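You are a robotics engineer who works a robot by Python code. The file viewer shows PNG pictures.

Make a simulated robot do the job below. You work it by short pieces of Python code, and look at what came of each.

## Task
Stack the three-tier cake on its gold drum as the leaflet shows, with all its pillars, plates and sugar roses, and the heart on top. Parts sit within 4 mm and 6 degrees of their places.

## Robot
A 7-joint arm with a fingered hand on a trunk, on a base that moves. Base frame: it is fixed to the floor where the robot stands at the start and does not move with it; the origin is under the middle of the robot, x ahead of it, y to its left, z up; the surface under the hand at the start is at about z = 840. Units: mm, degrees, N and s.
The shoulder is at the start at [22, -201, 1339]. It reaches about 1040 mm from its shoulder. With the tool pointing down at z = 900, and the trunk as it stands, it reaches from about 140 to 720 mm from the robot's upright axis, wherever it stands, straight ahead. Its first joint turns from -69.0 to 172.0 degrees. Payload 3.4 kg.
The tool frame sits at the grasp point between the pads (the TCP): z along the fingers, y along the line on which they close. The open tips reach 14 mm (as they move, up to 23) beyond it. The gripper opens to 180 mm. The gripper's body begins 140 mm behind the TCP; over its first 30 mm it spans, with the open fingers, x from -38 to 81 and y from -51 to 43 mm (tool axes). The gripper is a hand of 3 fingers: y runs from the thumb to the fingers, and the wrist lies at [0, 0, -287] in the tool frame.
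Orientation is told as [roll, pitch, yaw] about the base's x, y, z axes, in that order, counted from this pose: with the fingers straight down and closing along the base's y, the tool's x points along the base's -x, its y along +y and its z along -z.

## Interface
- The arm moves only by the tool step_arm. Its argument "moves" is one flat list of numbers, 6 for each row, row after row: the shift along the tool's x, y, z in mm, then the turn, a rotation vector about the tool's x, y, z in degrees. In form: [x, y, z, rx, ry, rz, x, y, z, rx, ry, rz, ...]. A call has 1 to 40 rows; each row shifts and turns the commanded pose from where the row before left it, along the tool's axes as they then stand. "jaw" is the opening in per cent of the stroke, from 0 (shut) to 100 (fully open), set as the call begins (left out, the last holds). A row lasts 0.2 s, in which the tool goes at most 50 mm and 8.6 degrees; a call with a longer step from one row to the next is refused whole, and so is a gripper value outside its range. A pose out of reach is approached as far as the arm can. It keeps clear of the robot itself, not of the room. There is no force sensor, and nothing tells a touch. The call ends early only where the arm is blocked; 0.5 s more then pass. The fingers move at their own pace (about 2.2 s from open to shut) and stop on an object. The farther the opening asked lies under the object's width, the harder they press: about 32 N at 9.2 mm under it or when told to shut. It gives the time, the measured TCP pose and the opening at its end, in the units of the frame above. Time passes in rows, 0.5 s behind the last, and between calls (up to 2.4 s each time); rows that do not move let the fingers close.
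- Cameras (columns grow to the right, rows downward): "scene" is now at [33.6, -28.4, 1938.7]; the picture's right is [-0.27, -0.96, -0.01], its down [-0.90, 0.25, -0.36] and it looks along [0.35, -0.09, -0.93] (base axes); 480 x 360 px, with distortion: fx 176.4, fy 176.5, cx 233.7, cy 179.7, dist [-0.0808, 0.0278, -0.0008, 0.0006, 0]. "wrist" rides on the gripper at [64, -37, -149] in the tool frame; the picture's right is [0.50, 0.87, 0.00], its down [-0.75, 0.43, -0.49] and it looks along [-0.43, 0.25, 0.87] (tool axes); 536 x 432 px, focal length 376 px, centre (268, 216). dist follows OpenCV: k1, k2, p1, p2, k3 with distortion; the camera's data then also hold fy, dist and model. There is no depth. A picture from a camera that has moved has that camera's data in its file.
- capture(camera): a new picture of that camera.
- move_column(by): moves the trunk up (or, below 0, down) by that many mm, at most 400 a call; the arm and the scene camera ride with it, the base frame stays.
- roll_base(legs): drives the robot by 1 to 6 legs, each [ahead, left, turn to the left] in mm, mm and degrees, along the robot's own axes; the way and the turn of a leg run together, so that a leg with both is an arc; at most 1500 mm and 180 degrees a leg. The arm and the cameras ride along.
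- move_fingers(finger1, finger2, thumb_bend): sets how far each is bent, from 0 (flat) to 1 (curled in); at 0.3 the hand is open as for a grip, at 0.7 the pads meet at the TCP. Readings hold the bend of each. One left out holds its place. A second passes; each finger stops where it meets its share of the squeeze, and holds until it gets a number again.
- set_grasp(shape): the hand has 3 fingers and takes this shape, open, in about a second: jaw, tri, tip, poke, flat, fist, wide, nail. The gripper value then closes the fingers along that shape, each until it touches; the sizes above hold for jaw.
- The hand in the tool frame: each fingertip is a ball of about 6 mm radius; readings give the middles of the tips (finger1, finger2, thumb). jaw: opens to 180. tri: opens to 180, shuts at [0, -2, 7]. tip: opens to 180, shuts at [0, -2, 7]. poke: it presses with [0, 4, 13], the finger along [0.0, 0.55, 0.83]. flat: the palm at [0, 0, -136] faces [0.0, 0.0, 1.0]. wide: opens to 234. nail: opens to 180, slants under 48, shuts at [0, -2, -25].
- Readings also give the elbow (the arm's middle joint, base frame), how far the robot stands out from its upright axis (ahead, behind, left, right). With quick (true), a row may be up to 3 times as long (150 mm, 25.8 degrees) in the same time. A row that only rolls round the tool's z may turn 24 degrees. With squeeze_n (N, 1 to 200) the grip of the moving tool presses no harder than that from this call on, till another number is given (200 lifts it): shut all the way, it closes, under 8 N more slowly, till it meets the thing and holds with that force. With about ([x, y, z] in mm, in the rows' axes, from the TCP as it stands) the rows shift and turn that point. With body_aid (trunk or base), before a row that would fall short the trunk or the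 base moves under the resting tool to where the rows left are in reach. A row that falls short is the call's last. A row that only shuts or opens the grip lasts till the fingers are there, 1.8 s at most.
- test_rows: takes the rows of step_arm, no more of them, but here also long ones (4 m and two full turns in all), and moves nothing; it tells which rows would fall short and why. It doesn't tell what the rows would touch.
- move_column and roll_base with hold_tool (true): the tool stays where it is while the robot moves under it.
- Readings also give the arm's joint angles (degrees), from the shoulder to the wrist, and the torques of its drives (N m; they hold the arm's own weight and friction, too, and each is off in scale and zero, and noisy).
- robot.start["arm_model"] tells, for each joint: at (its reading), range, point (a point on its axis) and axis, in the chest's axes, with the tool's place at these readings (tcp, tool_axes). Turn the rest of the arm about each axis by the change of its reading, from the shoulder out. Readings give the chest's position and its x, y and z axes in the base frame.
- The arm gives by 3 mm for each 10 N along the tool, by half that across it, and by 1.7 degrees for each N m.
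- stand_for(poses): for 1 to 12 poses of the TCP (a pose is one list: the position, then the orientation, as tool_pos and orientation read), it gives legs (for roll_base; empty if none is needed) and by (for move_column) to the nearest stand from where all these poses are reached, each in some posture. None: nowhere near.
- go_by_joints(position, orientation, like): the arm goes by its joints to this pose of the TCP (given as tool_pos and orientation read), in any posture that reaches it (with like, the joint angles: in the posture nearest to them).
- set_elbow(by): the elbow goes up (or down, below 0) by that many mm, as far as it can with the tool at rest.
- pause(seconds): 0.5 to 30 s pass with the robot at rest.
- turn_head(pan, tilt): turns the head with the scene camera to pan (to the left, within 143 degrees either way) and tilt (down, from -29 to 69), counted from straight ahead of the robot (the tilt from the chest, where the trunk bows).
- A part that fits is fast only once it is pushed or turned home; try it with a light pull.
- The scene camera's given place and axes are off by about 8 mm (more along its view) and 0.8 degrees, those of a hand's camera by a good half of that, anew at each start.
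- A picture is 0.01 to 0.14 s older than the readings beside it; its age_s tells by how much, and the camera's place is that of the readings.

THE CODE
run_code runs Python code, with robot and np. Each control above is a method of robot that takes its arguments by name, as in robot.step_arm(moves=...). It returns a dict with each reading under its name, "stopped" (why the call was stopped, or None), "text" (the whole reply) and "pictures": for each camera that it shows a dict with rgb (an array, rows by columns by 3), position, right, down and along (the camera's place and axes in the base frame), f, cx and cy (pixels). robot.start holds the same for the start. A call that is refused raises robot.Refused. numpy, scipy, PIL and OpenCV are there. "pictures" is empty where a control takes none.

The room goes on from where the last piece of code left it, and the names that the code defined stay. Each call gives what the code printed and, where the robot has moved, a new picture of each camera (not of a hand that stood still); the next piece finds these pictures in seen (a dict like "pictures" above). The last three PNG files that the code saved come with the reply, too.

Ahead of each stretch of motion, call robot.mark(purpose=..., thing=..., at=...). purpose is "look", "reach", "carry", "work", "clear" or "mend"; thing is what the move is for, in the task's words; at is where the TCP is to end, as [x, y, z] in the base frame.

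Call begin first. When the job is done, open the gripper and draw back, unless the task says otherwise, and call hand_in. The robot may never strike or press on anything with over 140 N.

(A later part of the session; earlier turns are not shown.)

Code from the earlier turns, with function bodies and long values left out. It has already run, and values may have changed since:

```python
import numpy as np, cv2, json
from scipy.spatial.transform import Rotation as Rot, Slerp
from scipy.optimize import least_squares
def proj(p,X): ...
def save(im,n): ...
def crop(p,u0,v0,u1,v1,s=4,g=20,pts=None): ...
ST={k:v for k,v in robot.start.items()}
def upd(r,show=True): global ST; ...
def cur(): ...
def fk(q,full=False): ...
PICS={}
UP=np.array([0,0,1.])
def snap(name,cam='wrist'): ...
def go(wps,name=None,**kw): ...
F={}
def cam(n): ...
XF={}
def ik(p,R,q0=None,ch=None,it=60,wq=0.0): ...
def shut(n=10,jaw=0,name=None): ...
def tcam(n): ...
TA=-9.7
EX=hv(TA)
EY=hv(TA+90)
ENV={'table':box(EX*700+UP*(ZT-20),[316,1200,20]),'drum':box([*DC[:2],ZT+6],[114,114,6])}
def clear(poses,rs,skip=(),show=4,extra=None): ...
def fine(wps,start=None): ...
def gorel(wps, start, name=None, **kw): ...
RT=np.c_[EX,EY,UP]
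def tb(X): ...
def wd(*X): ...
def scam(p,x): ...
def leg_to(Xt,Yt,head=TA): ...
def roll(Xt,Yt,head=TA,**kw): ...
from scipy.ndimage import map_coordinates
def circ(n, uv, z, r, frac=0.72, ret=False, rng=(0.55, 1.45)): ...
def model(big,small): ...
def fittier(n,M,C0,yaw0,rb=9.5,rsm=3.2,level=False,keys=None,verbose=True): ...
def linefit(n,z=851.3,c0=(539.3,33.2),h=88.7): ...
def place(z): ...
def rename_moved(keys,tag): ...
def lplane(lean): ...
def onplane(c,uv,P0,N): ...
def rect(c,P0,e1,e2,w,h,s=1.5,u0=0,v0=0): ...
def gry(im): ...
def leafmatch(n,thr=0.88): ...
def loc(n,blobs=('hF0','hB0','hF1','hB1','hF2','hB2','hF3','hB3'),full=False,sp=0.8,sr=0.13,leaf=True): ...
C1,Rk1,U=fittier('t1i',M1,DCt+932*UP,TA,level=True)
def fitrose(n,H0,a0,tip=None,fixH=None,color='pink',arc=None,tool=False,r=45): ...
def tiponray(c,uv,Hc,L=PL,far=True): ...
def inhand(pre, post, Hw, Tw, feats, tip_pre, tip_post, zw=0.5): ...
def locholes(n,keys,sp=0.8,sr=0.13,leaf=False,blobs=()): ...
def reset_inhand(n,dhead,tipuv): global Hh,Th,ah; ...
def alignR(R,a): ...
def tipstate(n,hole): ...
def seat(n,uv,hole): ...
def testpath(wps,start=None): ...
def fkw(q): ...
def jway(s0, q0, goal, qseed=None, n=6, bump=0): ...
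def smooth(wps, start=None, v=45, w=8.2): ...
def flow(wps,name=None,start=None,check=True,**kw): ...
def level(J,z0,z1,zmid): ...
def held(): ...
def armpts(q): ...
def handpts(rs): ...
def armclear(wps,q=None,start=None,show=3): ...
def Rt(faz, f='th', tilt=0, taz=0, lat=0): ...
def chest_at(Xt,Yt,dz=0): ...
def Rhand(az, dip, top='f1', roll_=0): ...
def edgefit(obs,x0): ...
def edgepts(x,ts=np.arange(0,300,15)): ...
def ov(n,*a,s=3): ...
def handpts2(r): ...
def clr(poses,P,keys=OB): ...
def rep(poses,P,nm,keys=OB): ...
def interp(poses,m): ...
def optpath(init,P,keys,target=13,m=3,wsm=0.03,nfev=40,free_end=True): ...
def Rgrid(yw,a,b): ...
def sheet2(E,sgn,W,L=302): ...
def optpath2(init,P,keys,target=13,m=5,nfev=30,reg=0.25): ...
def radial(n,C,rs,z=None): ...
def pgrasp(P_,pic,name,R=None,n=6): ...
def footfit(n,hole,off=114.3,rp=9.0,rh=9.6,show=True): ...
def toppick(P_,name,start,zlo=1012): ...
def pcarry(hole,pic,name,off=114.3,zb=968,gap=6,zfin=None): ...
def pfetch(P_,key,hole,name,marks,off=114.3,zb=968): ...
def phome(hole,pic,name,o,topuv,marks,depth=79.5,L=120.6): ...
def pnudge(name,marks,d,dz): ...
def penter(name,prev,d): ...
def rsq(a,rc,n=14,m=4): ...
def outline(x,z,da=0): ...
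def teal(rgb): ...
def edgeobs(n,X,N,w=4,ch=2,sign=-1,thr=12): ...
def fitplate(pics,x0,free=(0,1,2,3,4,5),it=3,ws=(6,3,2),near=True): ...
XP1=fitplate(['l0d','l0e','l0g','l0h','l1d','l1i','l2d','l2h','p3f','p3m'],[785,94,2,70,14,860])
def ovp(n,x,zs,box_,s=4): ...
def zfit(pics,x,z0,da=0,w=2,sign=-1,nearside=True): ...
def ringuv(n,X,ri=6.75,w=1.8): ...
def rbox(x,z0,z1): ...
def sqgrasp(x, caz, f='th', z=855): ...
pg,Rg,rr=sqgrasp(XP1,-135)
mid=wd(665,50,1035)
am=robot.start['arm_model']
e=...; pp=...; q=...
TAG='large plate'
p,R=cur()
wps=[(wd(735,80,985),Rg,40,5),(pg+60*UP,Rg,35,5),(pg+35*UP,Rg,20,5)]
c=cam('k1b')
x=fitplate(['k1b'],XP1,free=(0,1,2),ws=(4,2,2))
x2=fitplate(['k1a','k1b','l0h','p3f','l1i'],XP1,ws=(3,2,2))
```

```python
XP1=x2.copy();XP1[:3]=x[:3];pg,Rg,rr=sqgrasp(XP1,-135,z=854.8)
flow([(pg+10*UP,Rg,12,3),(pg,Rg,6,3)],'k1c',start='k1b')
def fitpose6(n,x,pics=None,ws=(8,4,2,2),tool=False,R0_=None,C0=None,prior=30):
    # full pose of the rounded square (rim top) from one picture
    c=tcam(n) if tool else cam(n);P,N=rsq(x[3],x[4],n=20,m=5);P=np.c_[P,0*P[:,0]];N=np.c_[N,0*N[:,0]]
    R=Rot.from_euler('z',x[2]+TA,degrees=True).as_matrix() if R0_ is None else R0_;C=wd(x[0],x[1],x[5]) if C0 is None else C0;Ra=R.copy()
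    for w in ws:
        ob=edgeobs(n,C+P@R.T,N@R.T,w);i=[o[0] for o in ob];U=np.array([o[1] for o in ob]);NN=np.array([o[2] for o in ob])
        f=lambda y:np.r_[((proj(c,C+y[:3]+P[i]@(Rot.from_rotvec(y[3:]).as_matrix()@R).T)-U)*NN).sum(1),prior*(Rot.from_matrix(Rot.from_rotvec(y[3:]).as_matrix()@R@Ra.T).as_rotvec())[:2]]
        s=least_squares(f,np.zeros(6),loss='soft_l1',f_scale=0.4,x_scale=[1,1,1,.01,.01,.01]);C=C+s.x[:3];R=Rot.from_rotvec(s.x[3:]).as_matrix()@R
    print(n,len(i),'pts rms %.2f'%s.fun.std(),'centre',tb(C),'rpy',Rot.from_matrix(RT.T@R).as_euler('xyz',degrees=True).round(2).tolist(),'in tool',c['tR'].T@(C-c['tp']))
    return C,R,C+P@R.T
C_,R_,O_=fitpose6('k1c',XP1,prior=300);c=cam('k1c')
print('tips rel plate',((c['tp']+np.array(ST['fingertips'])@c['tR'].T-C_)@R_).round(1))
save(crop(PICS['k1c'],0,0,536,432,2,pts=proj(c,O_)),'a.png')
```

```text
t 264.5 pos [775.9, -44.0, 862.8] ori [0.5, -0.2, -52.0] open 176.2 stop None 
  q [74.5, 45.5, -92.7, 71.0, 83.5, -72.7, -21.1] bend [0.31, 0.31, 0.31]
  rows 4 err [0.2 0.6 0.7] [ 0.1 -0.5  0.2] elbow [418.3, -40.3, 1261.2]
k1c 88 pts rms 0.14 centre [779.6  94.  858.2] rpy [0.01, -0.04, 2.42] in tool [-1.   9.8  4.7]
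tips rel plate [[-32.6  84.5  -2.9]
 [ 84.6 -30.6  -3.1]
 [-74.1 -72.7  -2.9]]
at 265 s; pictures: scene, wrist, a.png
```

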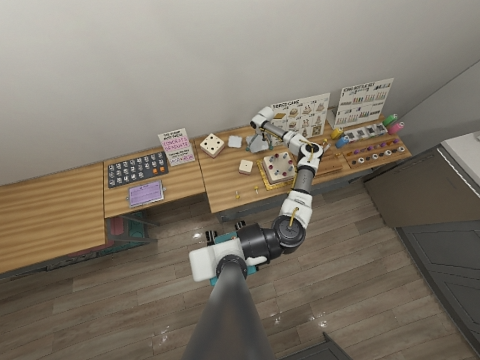

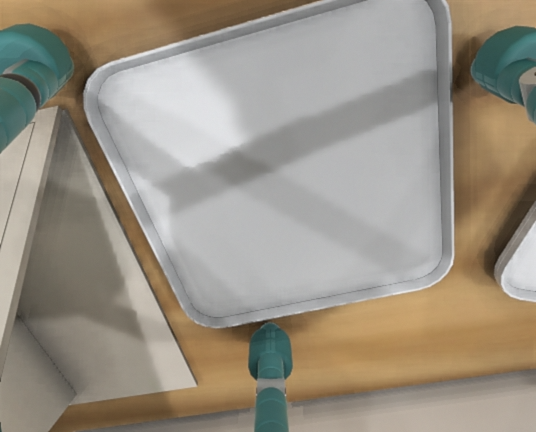

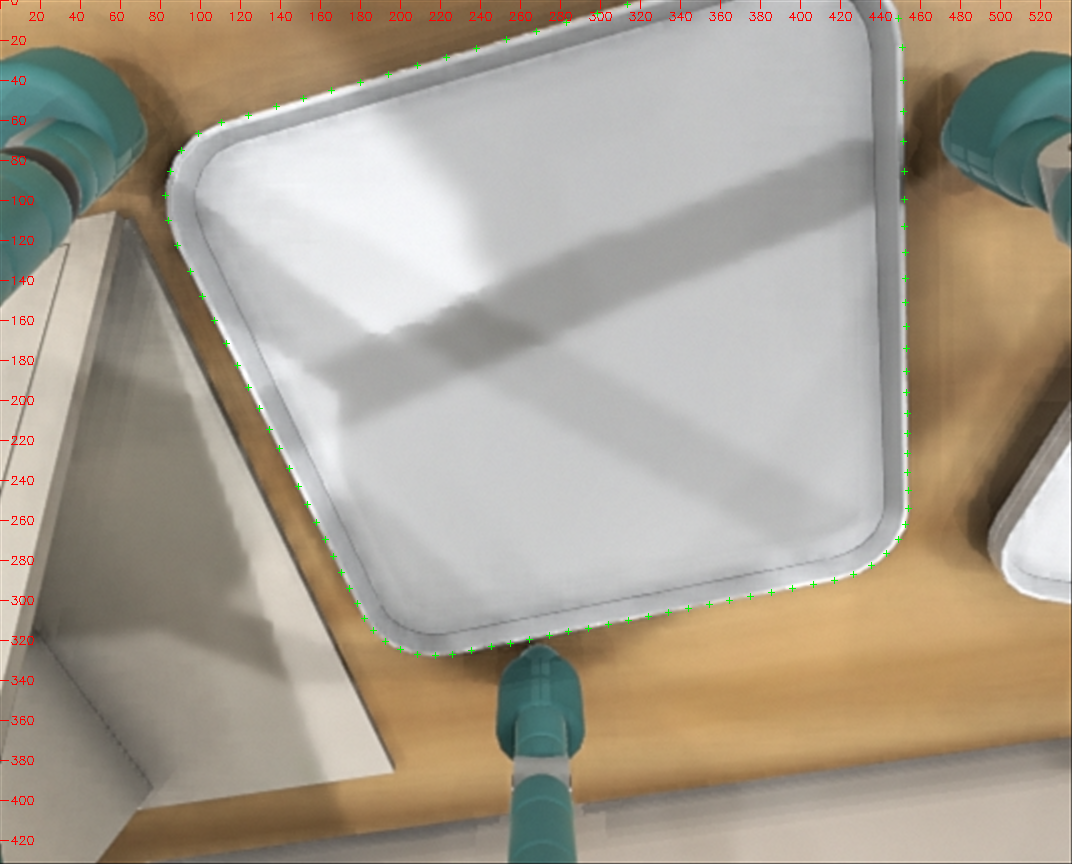

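```python
r=upd(robot.step_arm(moves=[0,0,1.3,0,0,0]+[0]*6,jaw=55,squeeze_n=12));snap('k1d');print(ST['fingertips'])
C_,R_,O_=fitpose6('k1d',XP1,prior=30);c=cam('k1d')
print('tips rel plate',((c['tp']+np.array(ST['fingertips'])@c['tR'].T-C_)@R_).round(1))
```

```text
t 265.6 pos [776.0, -43.1, 861.6] ori [0.5, -0.1, -52.0] open 155.4 stop None 
  q [74.3, 45.4, -92.7, 70.8, 83.5, -72.6, -21.2] bend [0.36, 0.35, 0.36]
[[71.0, 41.3, 8.3], [-73.1, 44.3, 6.4], [-0.3, -82.4, 7.6]]
k1d 79 pts rms 0.13 centre [781.4  95.  858.8] rpy [0.06, -0.07, 3.27] in tool [-2.3 11.2  2.9]
tips rel plate [[-29.8  73.5  -5.3]
 [ 73.2 -27.3  -3.1]
 [-68.2 -64.   -5.4]]
at 266 s; pictures: scene, wrist
```

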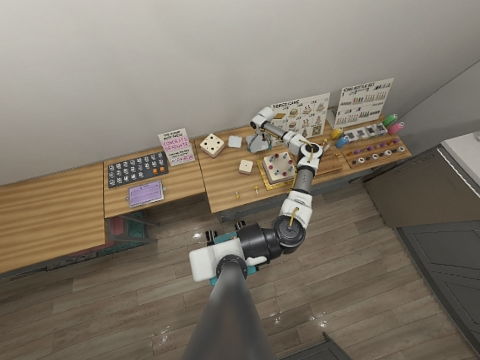

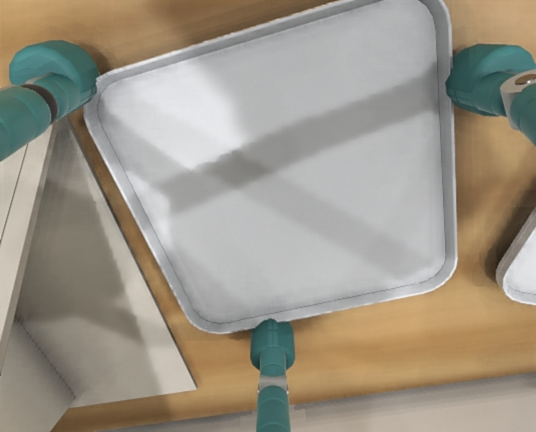

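```python
Cin=c['tR'].T@(C_-c['tp']);Rin=c['tR'].T@R_;ENV.pop('plate1')
def hand_for(Cw,yaw,Cin,Rin):
    Rw=Rot.from_euler('z',yaw+TA,degrees=True).as_matrix();Rh=Rw@Rin.T;return Cw-Rh@Cin,Rh
CK=C1.copy();ZP=975.0
g,Rh=hand_for(np.array([*CK[:2],ZP+19+8]),0.25,Cin,Rin)
Pp,_=rsq(XP1[3],XP1[4],n=5,m=1);ex=np.vstack([np.c_[Cin+np.c_[Pp,0*Pp[:,0]-3]@Rin.T,np.full(len(Pp),3.5)],[[*(Cin+Rin@[a,b,-13]),6] for a in(-46.8,46.8) for b in(-46.8,46.8)]])
p,R=c['tp'],c['tR']
wps=[(p+15*UP,R,8,3),(p+70*UP-8*EX+4*EY,R,25,3),(wd(735,76,1000),Rh,30,3),(wd(690,62,1020),Rh,35,3),(g+16*UP+25*EX,Rh,35,3),(g+10*UP,Rh,15,3),(g,Rh,8,3)]
clear(fine(wps,(p,R))[2:],83,extra=ex,show=6)
robot.mark(purpose='carry',thing=TAG,at=(g-20*UP).round(1).tolist())
r=flow(wps,'k1e',start='k1d')
if r:
    loc('k1e');c=cam('k1e');print(tb(c['tp']-g))
    C_,R_,O_=fitpose6('k1e',XP1,R0_=c['tR']@Rin,C0=c['tp']+c['tR']@Cin,prior=3)
    save(crop(PICS['k1e'],0,0,536,432,2,pts=proj(c,O_)),'a.png')
```

```text
clear [(5.4, 'leaf', 'held', 14), (8.0, 'pBL', 'held', 47), (8.0, 'pBR', 'held', 47), (8.0, 'pFL', 'held', 47), (8.0, 'pFR', 'held', 47), (22.5, 'table', 'held', 0)] of 48
t 269.5 pos [525.7, -62.7, 1006.1] ori [0.0, -0.3, -54.9] open 156.3 stop None 
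  q [83.6, 87.6, -90.4, 124.9, 85.0, -84.4, -7.3] bend [0.37, 0.35, 0.36]
  rows 16 err [-0.   0.8  1.3] [-0.4  0.2  0.1] elbow [169.3, -130.2, 1333.4]
k1e 14 marks ['hB0'] rms 0.11 [0.02, 0.03, -0.04, -0.53, -0.48, -0.18]
[-0.6  0.2  1.1]
k1e 79 pts rms 0.27 centre [ 538.3   31.7 1002.5] rpy [-0.57, 0.3, 0.12] in tool [-3.1 11.   3.4]
at 269 s; pictures: scene, wrist, a.png
```

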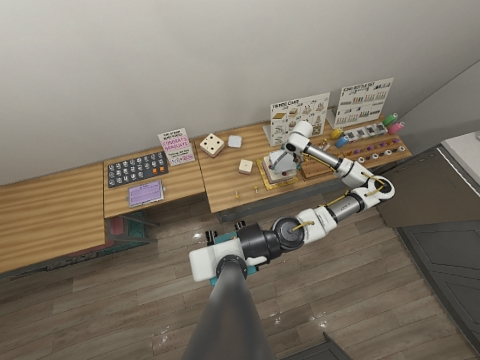

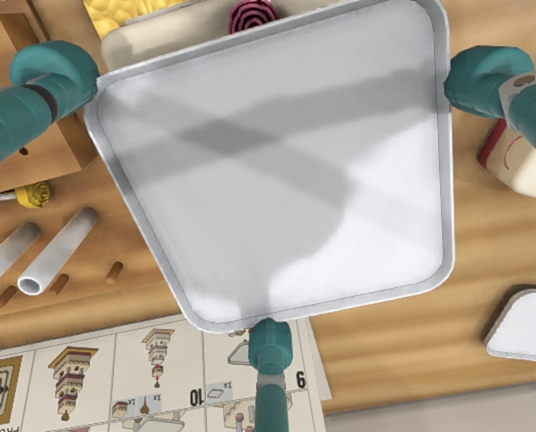

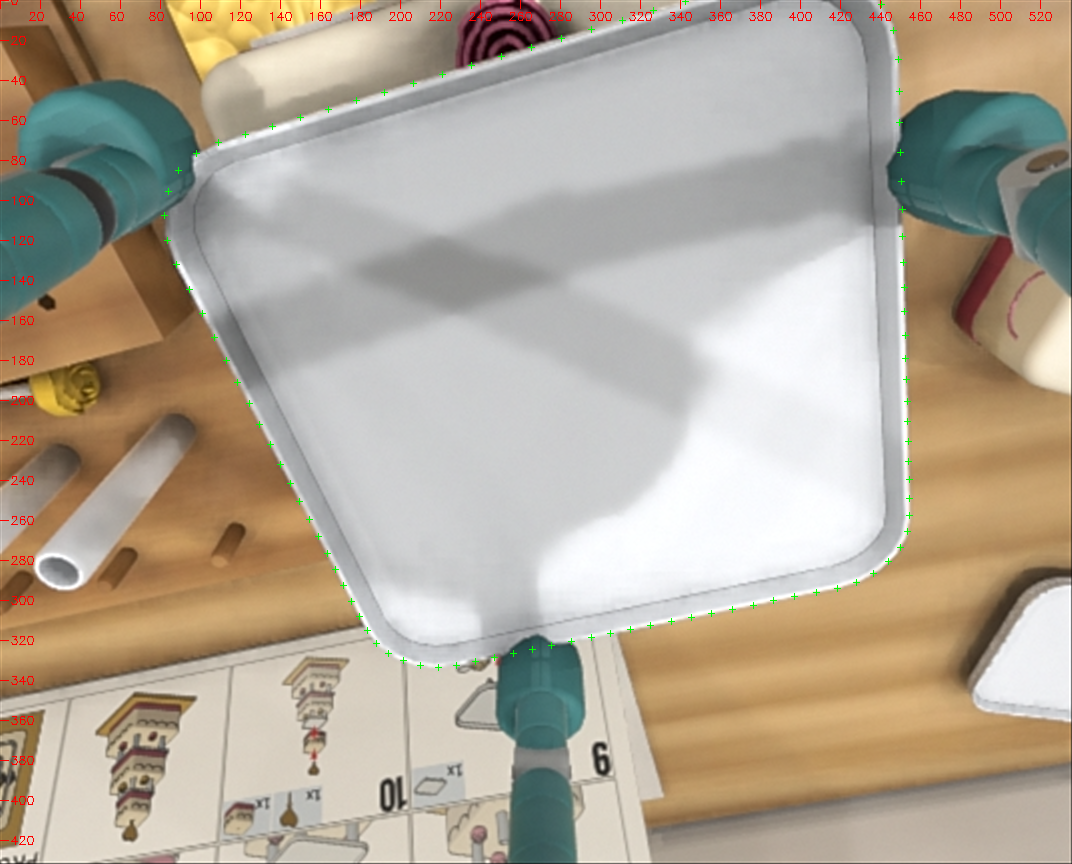

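```python
def plate_state(n,X,prior=3):
    global Cin,Rin
    c=cam(n);C_,R_,O_=fitpose6(n,X,R0_=c['tR']@Rin,C0=c['tp']+c['tR']@Cin,prior=prior,ws=(5,3,2,2));Cin=c['tR'].T@(C_-c['tp']);Rin=c['tR'].T@R_;return C_,R_
Cin=c['tR'].T@(C_-c['tp']);Rin=c['tR'].T@R_
g,Rh=hand_for(np.array([*CK[:2],ZP+19+1.5]),0.25,Cin,Rin)
gorel([(g,Rh,3,3)],'k1e','k1f');loc('k1f');C_,R_=plate_state('k1f',XP1)
```

```text
t 270.8 pos [525.6, -62.4, 998.7] ori [0.4, 0.1, -54.9] open 156.3 stop None 
  q [82.9, 87.7, -90.8, 124.7, 84.9, -83.2, -7.6] bend [0.37, 0.35, 0.36]
  err [ 0.2  0.4 -0.1] [ 0.   0.3 -0.1]
k1f 13 marks ['hB0'] rms 0.13 [-0.02, -0.01, 0.01, -0.66, -0.29, 0.59]
k1f 78 pts rms 0.25 centre [537.8  32.4 996. ] rpy [0.06, 0.25, 0.22] in tool [-2.9 11.   3.4]
at 271 s; pictures: scene, wrist
```

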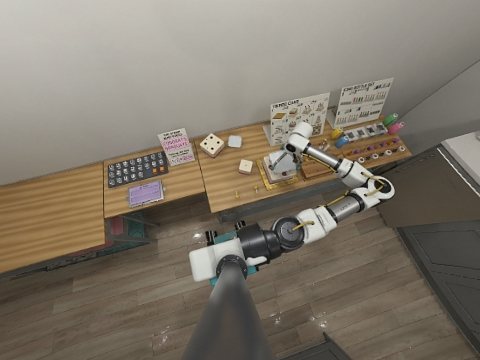

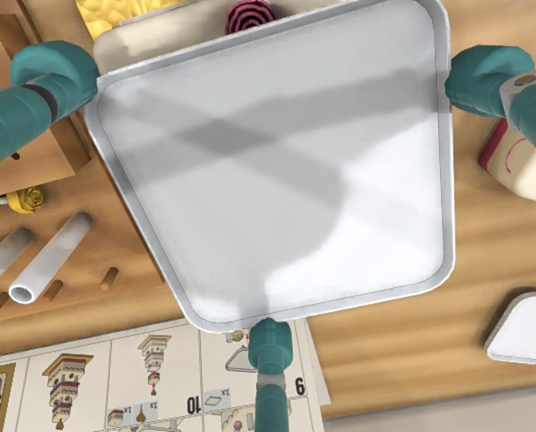

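```python
c=cam('k1f');d=(CK-C_)*[1,1,0];p,R=cur()
go([(p+d-1*UP,R,2,3),(p+d-6*UP,R,1.5,3)],'k1g');loc('k1g');C_,R_=plate_state('k1g',XP1)
```

```text
t 272.5 pos [526.3, -62.9, 992.3] ori [0.4, 0.1, -54.9] open 156.3 stop None 
  q [82.3, 87.4, -91.1, 124.3, 84.3, -82.4, -7.6] bend [0.37, 0.35, 0.36]
  err [ 0.1 -0.2 -0.4] [ 0. -0.  0.]
k1g 12 marks [] rms 0.06 [-0.02, -0.04, -0.01, 0.16, -0.08, 0.32]
k1g 78 pts rms 0.25 centre [539.4  32.3 989.3] rpy [0.11, 0.21, 0.19] in tool [-2.9 11.   3.4]
at 272 s; pictures: scene, wrist
```

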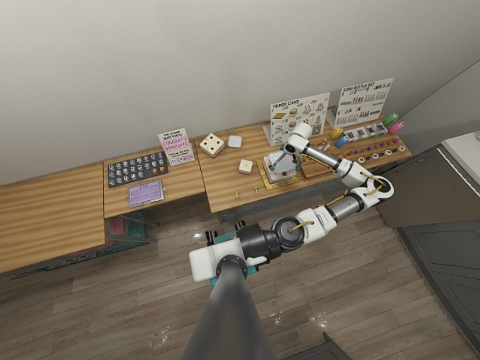

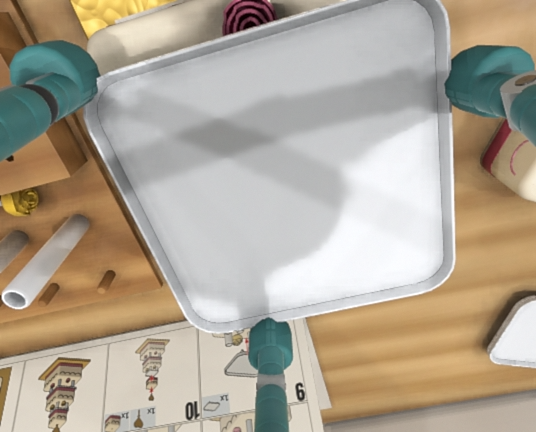

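```python
p,R=cur();go([(p-8*UP-0.4*EX,R,2,3)],'k1h');loc('k1h');C_,R_=plate_state('k1h',XP1)
```

```text
t 274.2 pos [525.9, -62.0, 984.4] ori [0.4, 0.0, -54.9] open 156.2 stop None 
  q [81.4, 87.3, -91.6, 124.3, 83.4, -81.3, -7.4] bend [0.36, 0.35, 0.36]
  err [-0.   0.8  0.1] [-0.1 -0.1  0. ]
k1h 11 marks [] rms 0.10 [-0.01, -0.03, -0.03, 0.01, -0.16, 0.25]
k1h 79 pts rms 0.30 centre [538.8  33.1 981.5] rpy [0.12, 0.07, 0.07] in tool [-2.9 11.1  3.2]
at 274 s; pictures: scene, wrist
```

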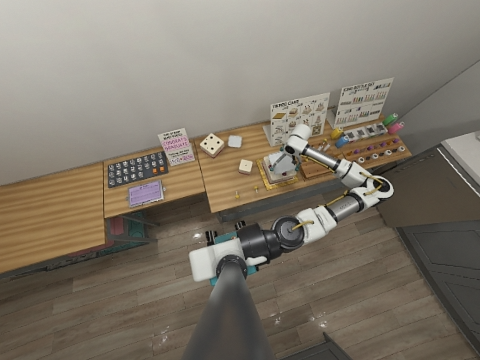

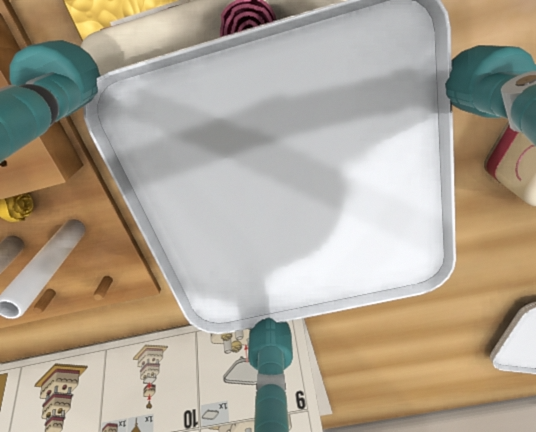

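```python
p,R=cur();robot.mark(purpose='clear',thing=TAG,at=(p+45*UP).round(1).tolist())
go([(p,R,1,1),(p+0.3*UP,R,1,1),(p+1*UP,R,1,1),(p+45*UP,R,15,3)],'k1i',jaw=74);loc('k1i')
XK1=np.array([538.5,32.3,0.2,XP1[3],XP1[4],981.5]);C_,R_,O_=fitpose6('k1i',XK1,prior=3,ws=(5,3,2))
save(np.hstack([crop(PICS['p4j'],300,20,400,140,6),crop(PICS['t1b'],0,0,536,432,1.666)[:720]]),'a.png')
for k in ('b1','b4','b34','b41','c0'): print(k,tb(XF[k]),list(F[k]))
```

```text
t 277.0 pos [525.0, -63.3, 1030.9] ori [0.4, 0.0, -54.9] open 172.4 stop None 
  q [84.4, 88.1, -87.1, 125.2, 87.9, -87.4, -7.7] bend [0.32, 0.31, 0.32]
  err [-0.9 -1.3  1.5] [-0. -0.  0.]
k1i 21 marks ['hB0'] rms 0.09 [0.08, -0.02, 0.02, 0.16, 0.81, -0.4]
k1i 89 pts rms 0.16 centre [538.4  33.  981.6] rpy [-0.0, -0.2, 0.1] in tool [-3.  11.2 49. ]
Traceback (most recent call last):
  File "code187", line 4, in <module>
    save(np.hstack([crop(PICS['p4j'],300,20,400,140,6),crop(PICS['t1b'],0,0,536,432,1.666)[:720]]),'a.png')
         ~~~~~~~~~^^^^^^^^^^^^^^^^^^^^^^^^^^^^^^^^^^^^^^^^^^^^^^^^^^^^^^^^^^^^^^^^^^^^^^^^^^^^^^^^
ValueError: all the input array dimensions except for the concatenation axis must match exactly, but along dimension 0, the array at index 0 has size 720 and the array at index 1 has size 719
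at 277 s; pictures: scene, wrist
```

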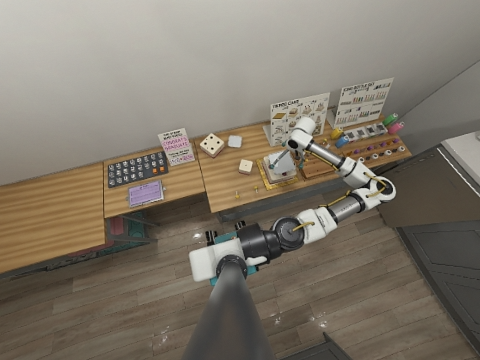

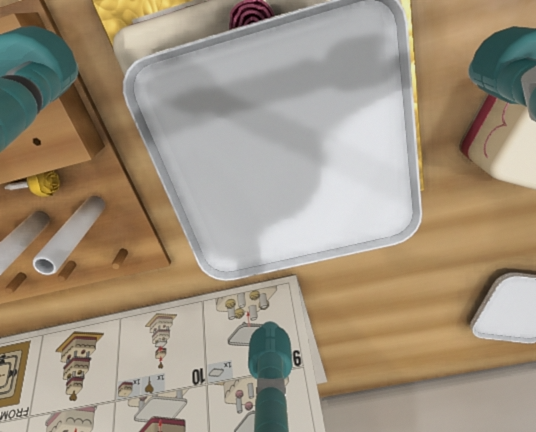

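```python
XK1=np.array([*tb(C_)[:2],0.1,XP1[3],XP1[4],981.6]);ENV['plateK']=rbox(XK1,974.5,981.6)
def ridgefit(ns,xs,da0=-2,dz0=-5):
    da,dz=da0,dz0
    for w in (4,2,1.5):
        obs=[]
        for n,x in zip(ns,xs):
            X,N=outline(x,x[5]+dz,da);c=cam(n);g=PICS[n]['rgb'].astype(float).mean(2);q=proj(c,X);t=proj(c,X+np.cross(UP,N))-q;t/=np.linalg.norm(t,axis=1)[:,None];nn=np.c_[t[:,1],-t[:,0]];s=np.arange(-w,w+.01,0.2)
            for i in range(len(X)):
                if not(10<q[i,0]<525 and 10<q[i,1]<420): continue
                pr=np.mean([map_coordinates(g,[q[i,1]+s*nn[i,1]+k*t[i,1],q[i,0]+s*nn[i,0]+k*t[i,0]],order=1) for k in(-3,-1.5,0,1.5,3)],0);j=pr.argmin()
                if 1<j<len(s)-2: obs.append((n,x,i,q[i]+s[j]*nn[i],nn[i]))
        f=lambda y:np.array([(proj(cam(n),outline(x,x[5]+y[1],y[0])[0][i])-u)@m for n,x,i,u,m in obs]);s_=least_squares(f,[da,dz],loss='soft_l1',f_scale=0.3);da,dz=s_.x
    print('inner inset %.1f floor %.1f'%(da,dz),len(obs),s_.fun.std().round(2))
ridgefit(['k1i','k1b'],[XK1,XP1])
for k in ('b1','b4','b34','b41','c0'): print(k,tb(XF[k]),list(F[k]))
save(np.hstack([crop(PICS['p4j'],300,20,400,140,6),crop(PICS['t1b'],0,0,536,432,2)[:720]]),'a.png')
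```

```text
inner inset -3.7 floor -4.0 130 0.32
b1 [785.8 418.5 910.7] ['t1a', 't1b']
b4 [821.2 368.2 911. ] ['t1a', 't1b']
b34 [855.9 372.4 911.2] ['t1a', 't1b']
b41 [789.7 383.6 910.9] ['t1a', 't1b']
c0 [611.4 235.5 899.6] ['t1a', 't1b', 'p1a']
at 277 s; pictures: a.png
```

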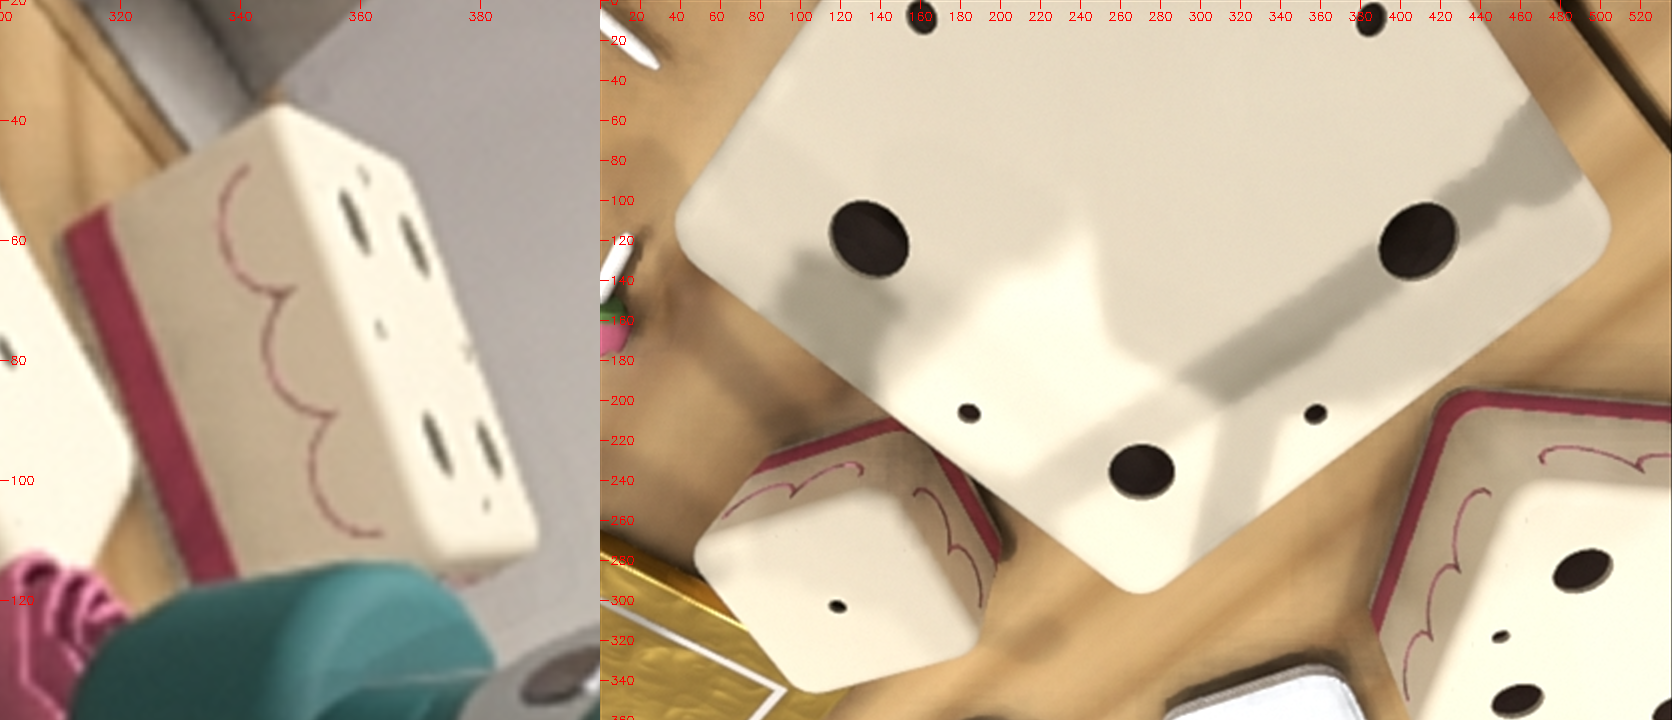

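```python
XT2=np.array([828.6,411.0,35.1,62.5,12,911]);ENV['tier2']=rbox(XT2,840,911)
pg,Rg,rr=sqgrasp(XT2,-100,z=881);print(tb(pg),rr);pre=pg+85*UP
c=cam('k1i');sl=Slerp([0,1],Rot.from_matrix([c['tR'],Rg]));d=pre-c['tp']
wps=[(c['tp']+d*[0.4,0.4,0]+2*UP,sl(0.4).as_matrix(),48,6),(c['tp']+d*[0.85,0.85,0.55],sl(0.9).as_matrix(),45,6),(pre,Rg,25,5)]
clear(fine(wps),93,show=5);armclear(wps+[(pg,Rg)])
TAG='middle tier';robot.mark(purpose='reach',thing=TAG,at=pg.round(1).tolist())
r=flow(wps,'m2a',start='k1i',jaw=70)
M2=model(30.75,47.6)
if r:
    C2,R2_,U=fittier('m2a',M2,wd(828.6,411,911),35.1+TA,level=True)
    save(crop(PICS['m2a'],0,0,536,432,2,pts=list(U.values())),'a.png')
```

```text
[826.8 400.5 888.3] 78.73597265074001
  clear [(26.9, 'wall', 'f2pad', 61), (35.5, 'plateK', 'thball', 1), (42.2, 'pFR', 'thball', 3), (43.5, 'pBL', 'thball', 19), (52.4, 'tier2', 'f1ball', 61)] of 62
  arm [(30.4, 'wall', 3, 24), (154.3, 'tier2', 5, 29), (224.4, 'plate2', 5, 29)] q [ 77.  13. -92.  57.  82. -79. -35.] ikerr 0.0
t 280.4 pos [883.1, 254.2, 975.3] ori [0.4, -0.1, -19.9] open 162.6 stop None 
  q [83.5, 16.3, -90.1, 64.3, 84.9, -85.0, -31.6] bend [0.34, 0.34, 0.34]
  rows 13 err [ 0.7 -1.3  2. ] [ 0.3 -0.2 -0.3] elbow [539.2, 115.1, 1298.8]
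m2a ['FL', 'FR', 'BR', 'BL', 'F', 'R', 'B', 'L'] rms 0.05 centre [829.3 410.4 910.7] rpy [0.0, -0.0, 35.27] in tool [ 0.4 10.7 64.7]
at 280 s; pictures: scene, wrist, a.png
```

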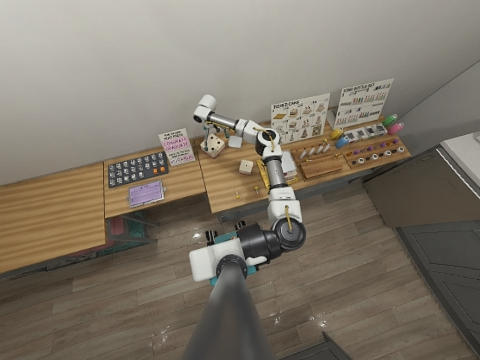

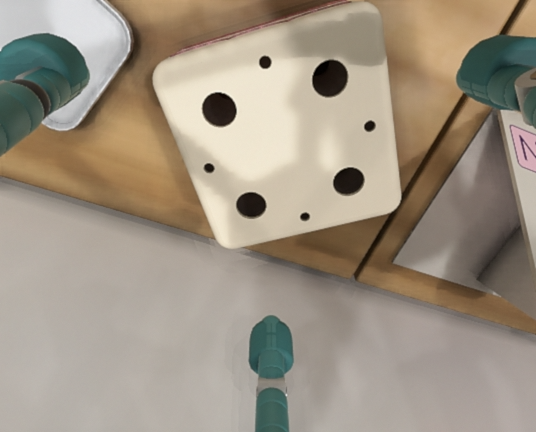

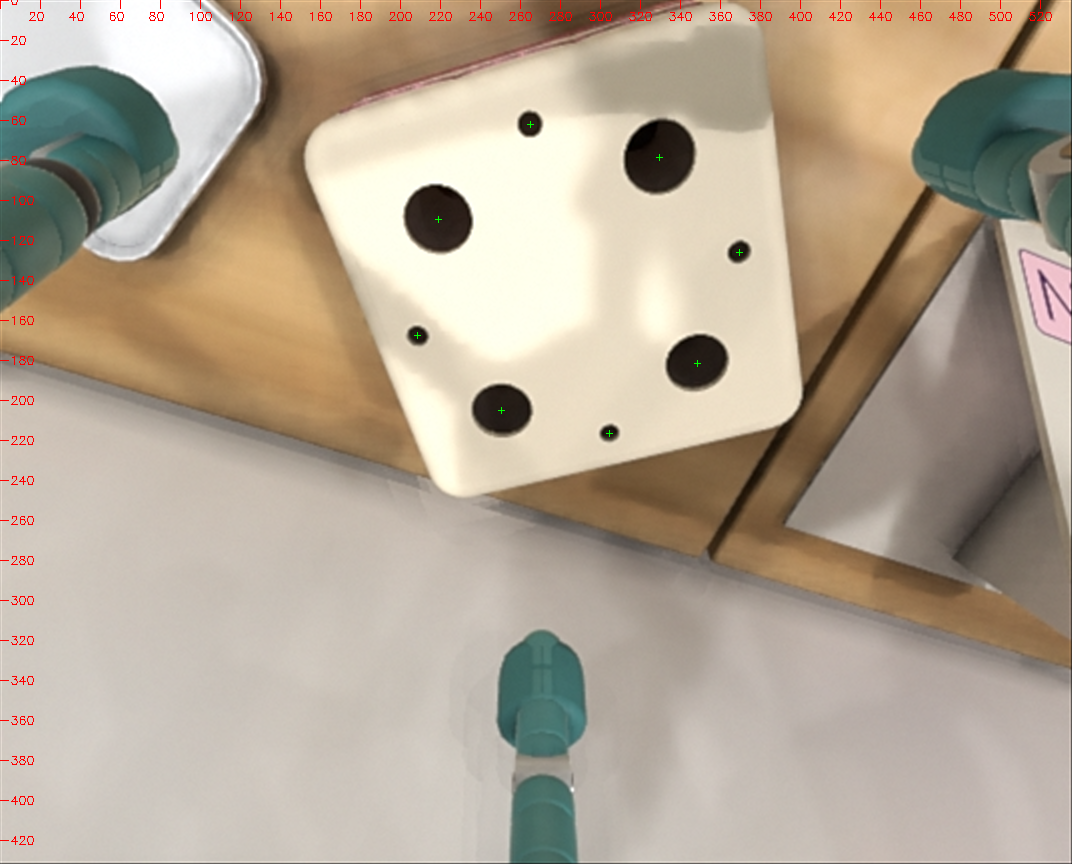

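```python
XT2=np.array([*tb(C2)[:2],35.27,62.5,12,908.]);x=fitplate(['m2a'],XT2,free=(3,4),near=False,ws=(5,3,2))
def ov2(n,x,specs,box_,s):
    c=cam(n);return crop(PICS[n],*box_,s,pts=np.vstack([proj(c,outline(x,z,da)[0]) for z,da in specs]))
save(np.hstack([ov2('t1b',x,[(840,2),(855,0)],(370,170,536,340),5),ov2('m2a',x,[(840,2)],(140,0,310,170),5)]),'a.png')
save(ov2('p4j',x,[(840,2),(855,0)],(295,40,365,130),10),'b.png')
```

```text
[829.34, 410.41, 35.27, 61.24, 11.11, 908.0] {'m2a': 54} med 0.24
at 280 s; pictures: a.png, b.png
```

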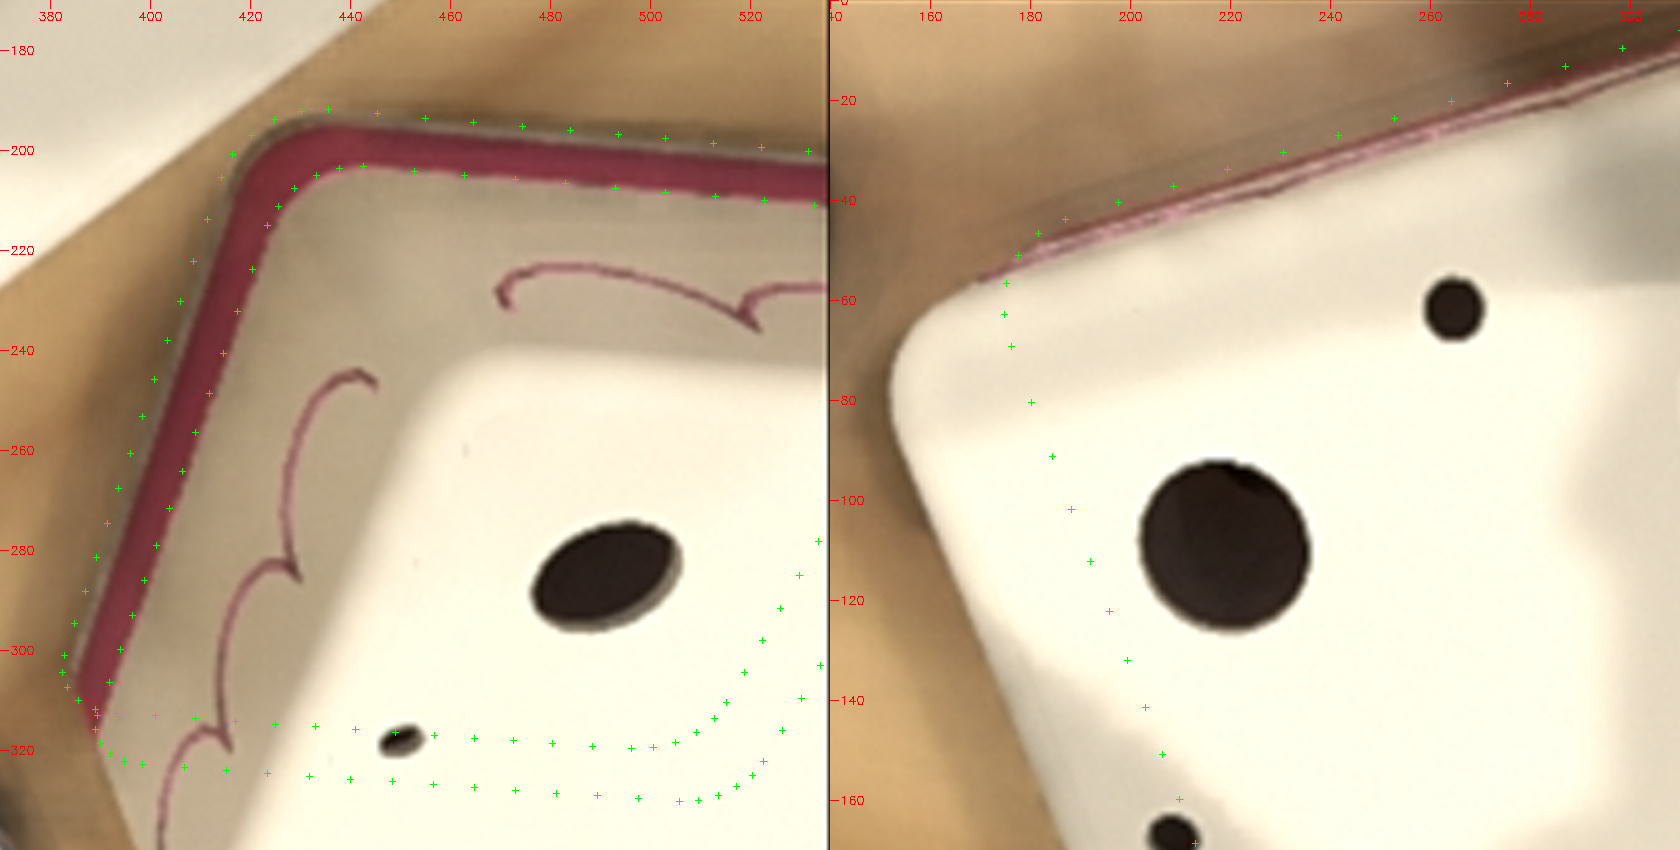

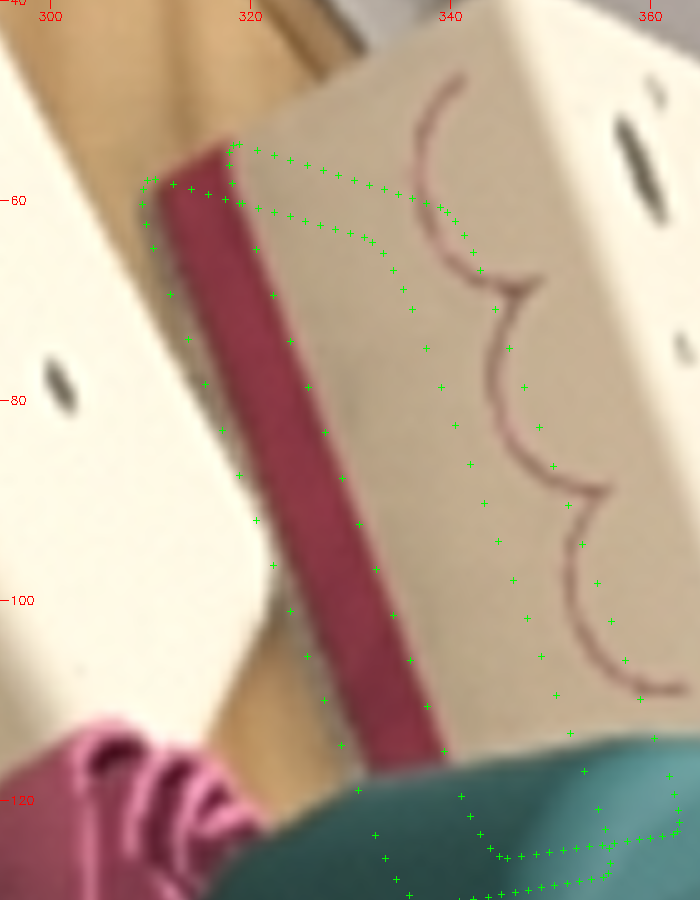

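```python
XT2=np.array([*tb(C2)[:2],35.27,61.5,11.5,910.7]);ENV['tier2']=rbox(XT2,840,910.7)
pg,Rg,rr=sqgrasp(XT2,-100,z=882);print(rr)
wps=[(pg+45*UP,Rg,22,3),(pg,Rg,14,3)];clear(fine(wps),87.9,show=4)
flow(wps,'m2b',start='m2a');c=cam('m2b')
C2,R2_,U=fittier('m2b',M2,C2,35.27+TA,level=True)
print('tips rel tier',((c['tp']+np.array(ST['fingertips'])@c['tR'].T-C2)@R2_).round(1))
```

```text
77.62807271527497
  clear [(8.0, 'tier2', 'f1pad', 10), (19.2, 'plate2', 'thball', 11), (29.7, 'wall', 'f2mid', 0), (36.0, 'table', 'f1ball', 11)] of 12
t 282.1 pos [885.3, 256.1, 888.8] ori [-0.2, 0.2, -19.4] open 162.6 stop None 
  q [77.4, 12.7, -93.2, 56.9, 82.4, -78.3, -35.1] bend [0.34, 0.34, 0.34]
  rows 6 err [ 2.2  1.3 -0.5] [-0.1  0.3  0. ] elbow [540.9, 137.4, 1253.1]
m2b ['FL', 'FR', 'BR', 'BL', 'F', 'R', 'B', 'L'] rms 0.10 centre [830.8 411.9 910.3] rpy [0.0, 0.0, 35.24] in tool [  0.6  10.3 -21.5]
tips rel tier [[-30.7  76.8 -28.7]
 [ 78.1 -30.4 -29.5]
 [-68.7 -70.6 -27.9]]
at 282 s; pictures: scene, wrist
```

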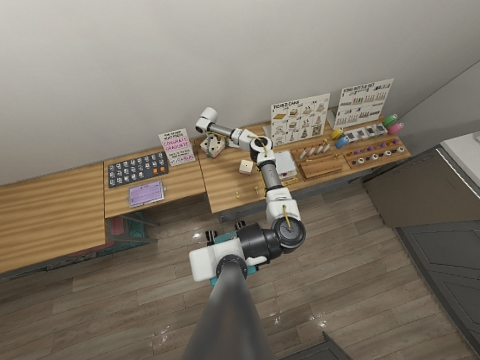

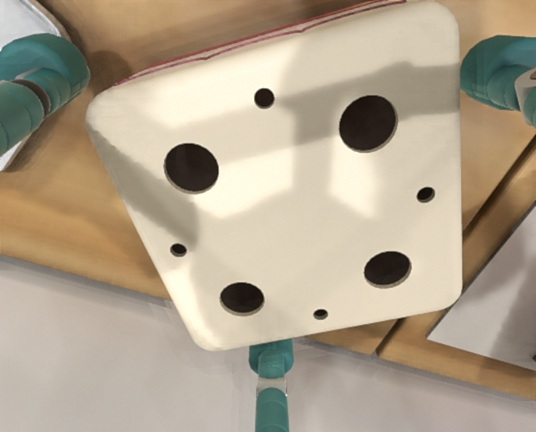

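```python
shut(18,jaw=45,name='m2c');c=cam('m2c')
C2,R2_,U=fittier('m2c',M2,C2,35.27+TA);Cin=c['tR'].T@(C2-c['tp']);Rin=c['tR'].T@R2_;ENV.pop('tier2')
H2=70.6;CP1=wd(XK1[0],XK1[1],977.6);print(tb(CP1))
CT=(CP1+np.array([*C1[:2],977.6]))/2
g,Rh=hand_for(CT+(H2+4+9)*UP,0.2,Cin,Rin)
Pp,_=rsq(58,9,n=5,m=1);ex=np.c_[Cin+np.c_[Pp,0*Pp[:,0]-H2+4]@Rin.T,np.full(len(Pp),4)]
p,R=c['tp'],c['tR'];sl=Slerp([0,1],Rot.from_matrix([R,Rh]));d=g-p
wps=[(p+14*UP,R,10,3),(p+60*UP+d*[0.03,0.03,0],R,28,3),(p+d*[0.25,0.25,0]+135*UP,sl(0.25).as_matrix(),42,5),(g-d*[0.5,0.5,0]+16*UP,sl(0.6).as_matrix(),45,5),(g-d*[0.08,0.08,0]+14*UP,Rh,42,5),(g+8*UP,Rh,20,3),(g,Rh,8,3)]
clear(fine(wps,(p,R))[2:],76,extra=ex,show=5);armclear(wps)
robot.mark(purpose='carry',thing=TAG,at=(g-13*UP).round(1).tolist())
r=flow(wps,'m2d',start='m2c')
def tier_state(n,M):
    global Cin,Rin
    c=cam(n);Rw=c['tR']@Rin;C_,R_,U=fittier(n,M,c['tp']+c['tR']@Cin,np.degrees(np.arctan2(Rw[1,0],Rw[0,0])));Cin=c['tR'].T@(C_-c['tp']);Rin=c['tR'].T@R_;return C_,R_
if r:
    loc('m2d');C_,R_=tier_state('m2d',M2);print('bottom centre',tb(C_-H2*R_[:,2]))
```

```text
t 283.5 pos [885.4, 256.0, 888.5] ori [-0.1, 0.1, -19.3] open 138.2 stop None 
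  q [77.4, 12.9, -93.1, 57.1, 82.3, -78.1, -35.1] bend [0.39, 0.39, 0.4]
  tips [[65.3, 38.6, 6.2], [-64.8, 39.2, 7.7], [0.1, -76.3, 7.2]]
m2c ['FL', 'FR', 'BR', 'BL', 'F', 'R', 'B', 'L'] rms 0.06 centre [830.7 412.  910.4] rpy [-0.03, 0.21, 35.31] in tool [  0.7  10.5 -21.9]
[538.4  33.  977.6]
  clear [(9.0, 'plateK', 'held', 71), (15.7, 'pBR', 'held', 71), (15.7, 'pFR', 'held', 71), (15.8, 'pBL', 'held', 71), (15.8, 'pFL', 'held', 71)] of 72
  arm [(29.1, 'wall', 3, 0), (234.7, 'plateK', 5, 31), (238.3, 'plate2', 5, 0)] q [ 86.  88. -88. 123.  88. -87. -10.] ikerr 0.1
t 288.0 pos [526.0, -66.7, 1039.4] ori [0.1, -0.2, -54.4] open 138.6 stop None 
  q [85.7, 87.9, -87.4, 124.8, 88.1, -88.5, -8.5] bend [0.39, 0.4, 0.39]
  rows 18 err [-2.1 -1.4  0.1] [-0.1 -0.1  0. ] elbow [166.0, -130.7, 1339.5]
m2d 15 marks [] rms 0.11 [-0.0, -0.06, 0.04, 0.33, -0.43, 0.11]
m2d ['FL', 'FR', 'BR', 'BL', 'F', 'R', 'B', 'L'] rms 0.04 centre [ 535.7   30.1 1060.2] rpy [-0.2, 0.35, -0.31] in tool [  1.3   9.4 -20.7]
bottom centre [535.3  29.9 989.6]
at 288 s; pictures: scene, wrist
```

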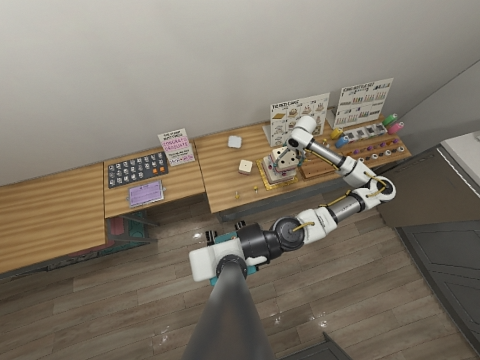

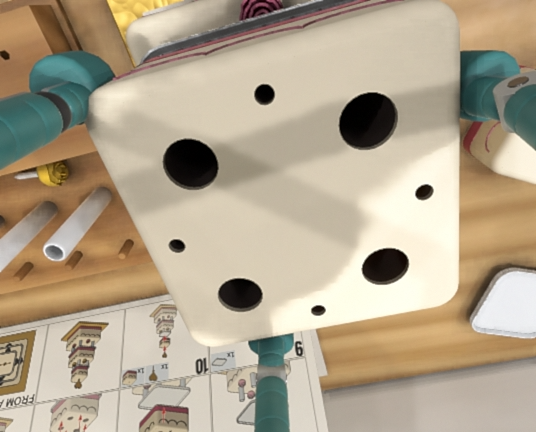

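```python
g,Rh=hand_for(CT+(H2+2)*UP,0.25,Cin,Rin);c=cam('m2d')
gorel([(g+5*UP,Rh,4,3),(g,Rh,3,3)],'m2d','m2e');loc('m2e');C_,R_=tier_state('m2e',M2);print('bottom centre',tb(C_-H2*R_[:,2]),'target',tb(CT))
```

```text
t 289.2 pos [530.9, -64.3, 1029.3] ori [0.6, -0.3, -53.9] open 138.7 stop None 
  q [84.6, 87.5, -88.0, 124.7, 87.1, -86.6, -8.7] bend [0.39, 0.4, 0.39]
  err [ 1.3  0.9 -0.1] [ 0.1 -0.  -0.1]
m2e 13 marks [] rms 0.12 [0.03, -0.06, 0.02, 0.25, 0.28, 0.19]
m2e ['FL', 'BR', 'BL', 'F', 'R', 'B', 'L'] rms 0.01 centre [ 539.6   33.9 1050.3] rpy [0.12, -0.04, 0.24] in tool [  1.4   9.3 -20.7]
bottom centre [539.6  34.  979.7] target [538.5  32.6 977.6]
at 289 s; pictures: scene, wrist
```

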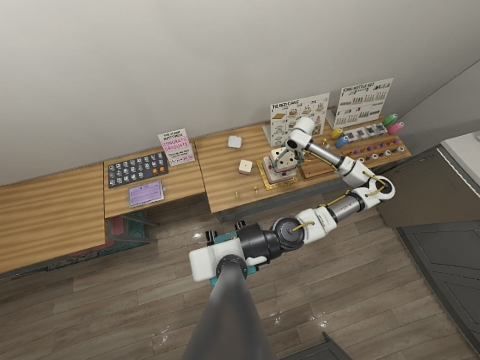

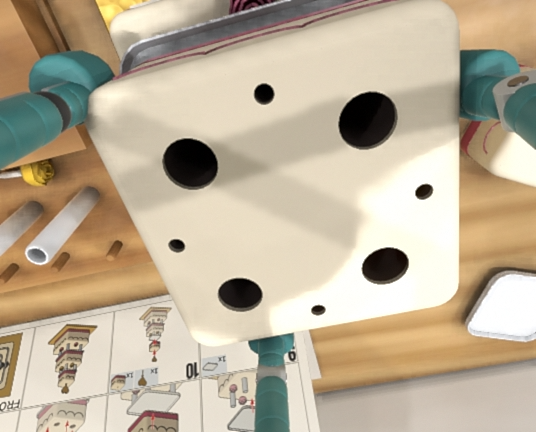

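```python
d=(CT-(C_-H2*R_[:,2]));p,R=cur();dd=d*[1.15,1.15,0]
go([(p+dd-0.5*UP,R,2,3),(p+dd-3.2*UP,R,1.4,3)],'m2f');loc('m2f');C_,R_=tier_state('m2f',M2);print('bottom centre',tb(C_-H2*R_[:,2]),'target',tb(CT))
c=cam('m2f');save(crop(PICS['m2f'],100,0,340,100,6,pts=proj(c,outline(XK1,981.6)[0])),'a.png')
```

```text
t 290.7 pos [528.4, -65.4, 1028.4] ori [0.5, -0.3, -53.9] open 138.3 stop None 
  q [84.3, 87.9, -88.0, 124.7, 86.9, -86.4, -9.0] bend [0.39, 0.4, 0.39]
  err [-0.9  0.3  2.3] [-0.1  0.1 -0. ]
m2f 12 marks [] rms 0.12 [0.04, -0.04, 0.01, 0.19, -0.13, -0.07]
m2f ['FL', 'BR', 'BL', 'F', 'R', 'B', 'L'] rms 0.03 centre [ 537.4   32.1 1049.4] rpy [0.06, 0.09, 0.26] in tool [  1.4   9.4 -21. ]
bottom centre [537.3  32.2 978.8] target [538.5  32.6 977.6]
at 291 s; pictures: scene, wrist, a.png
```

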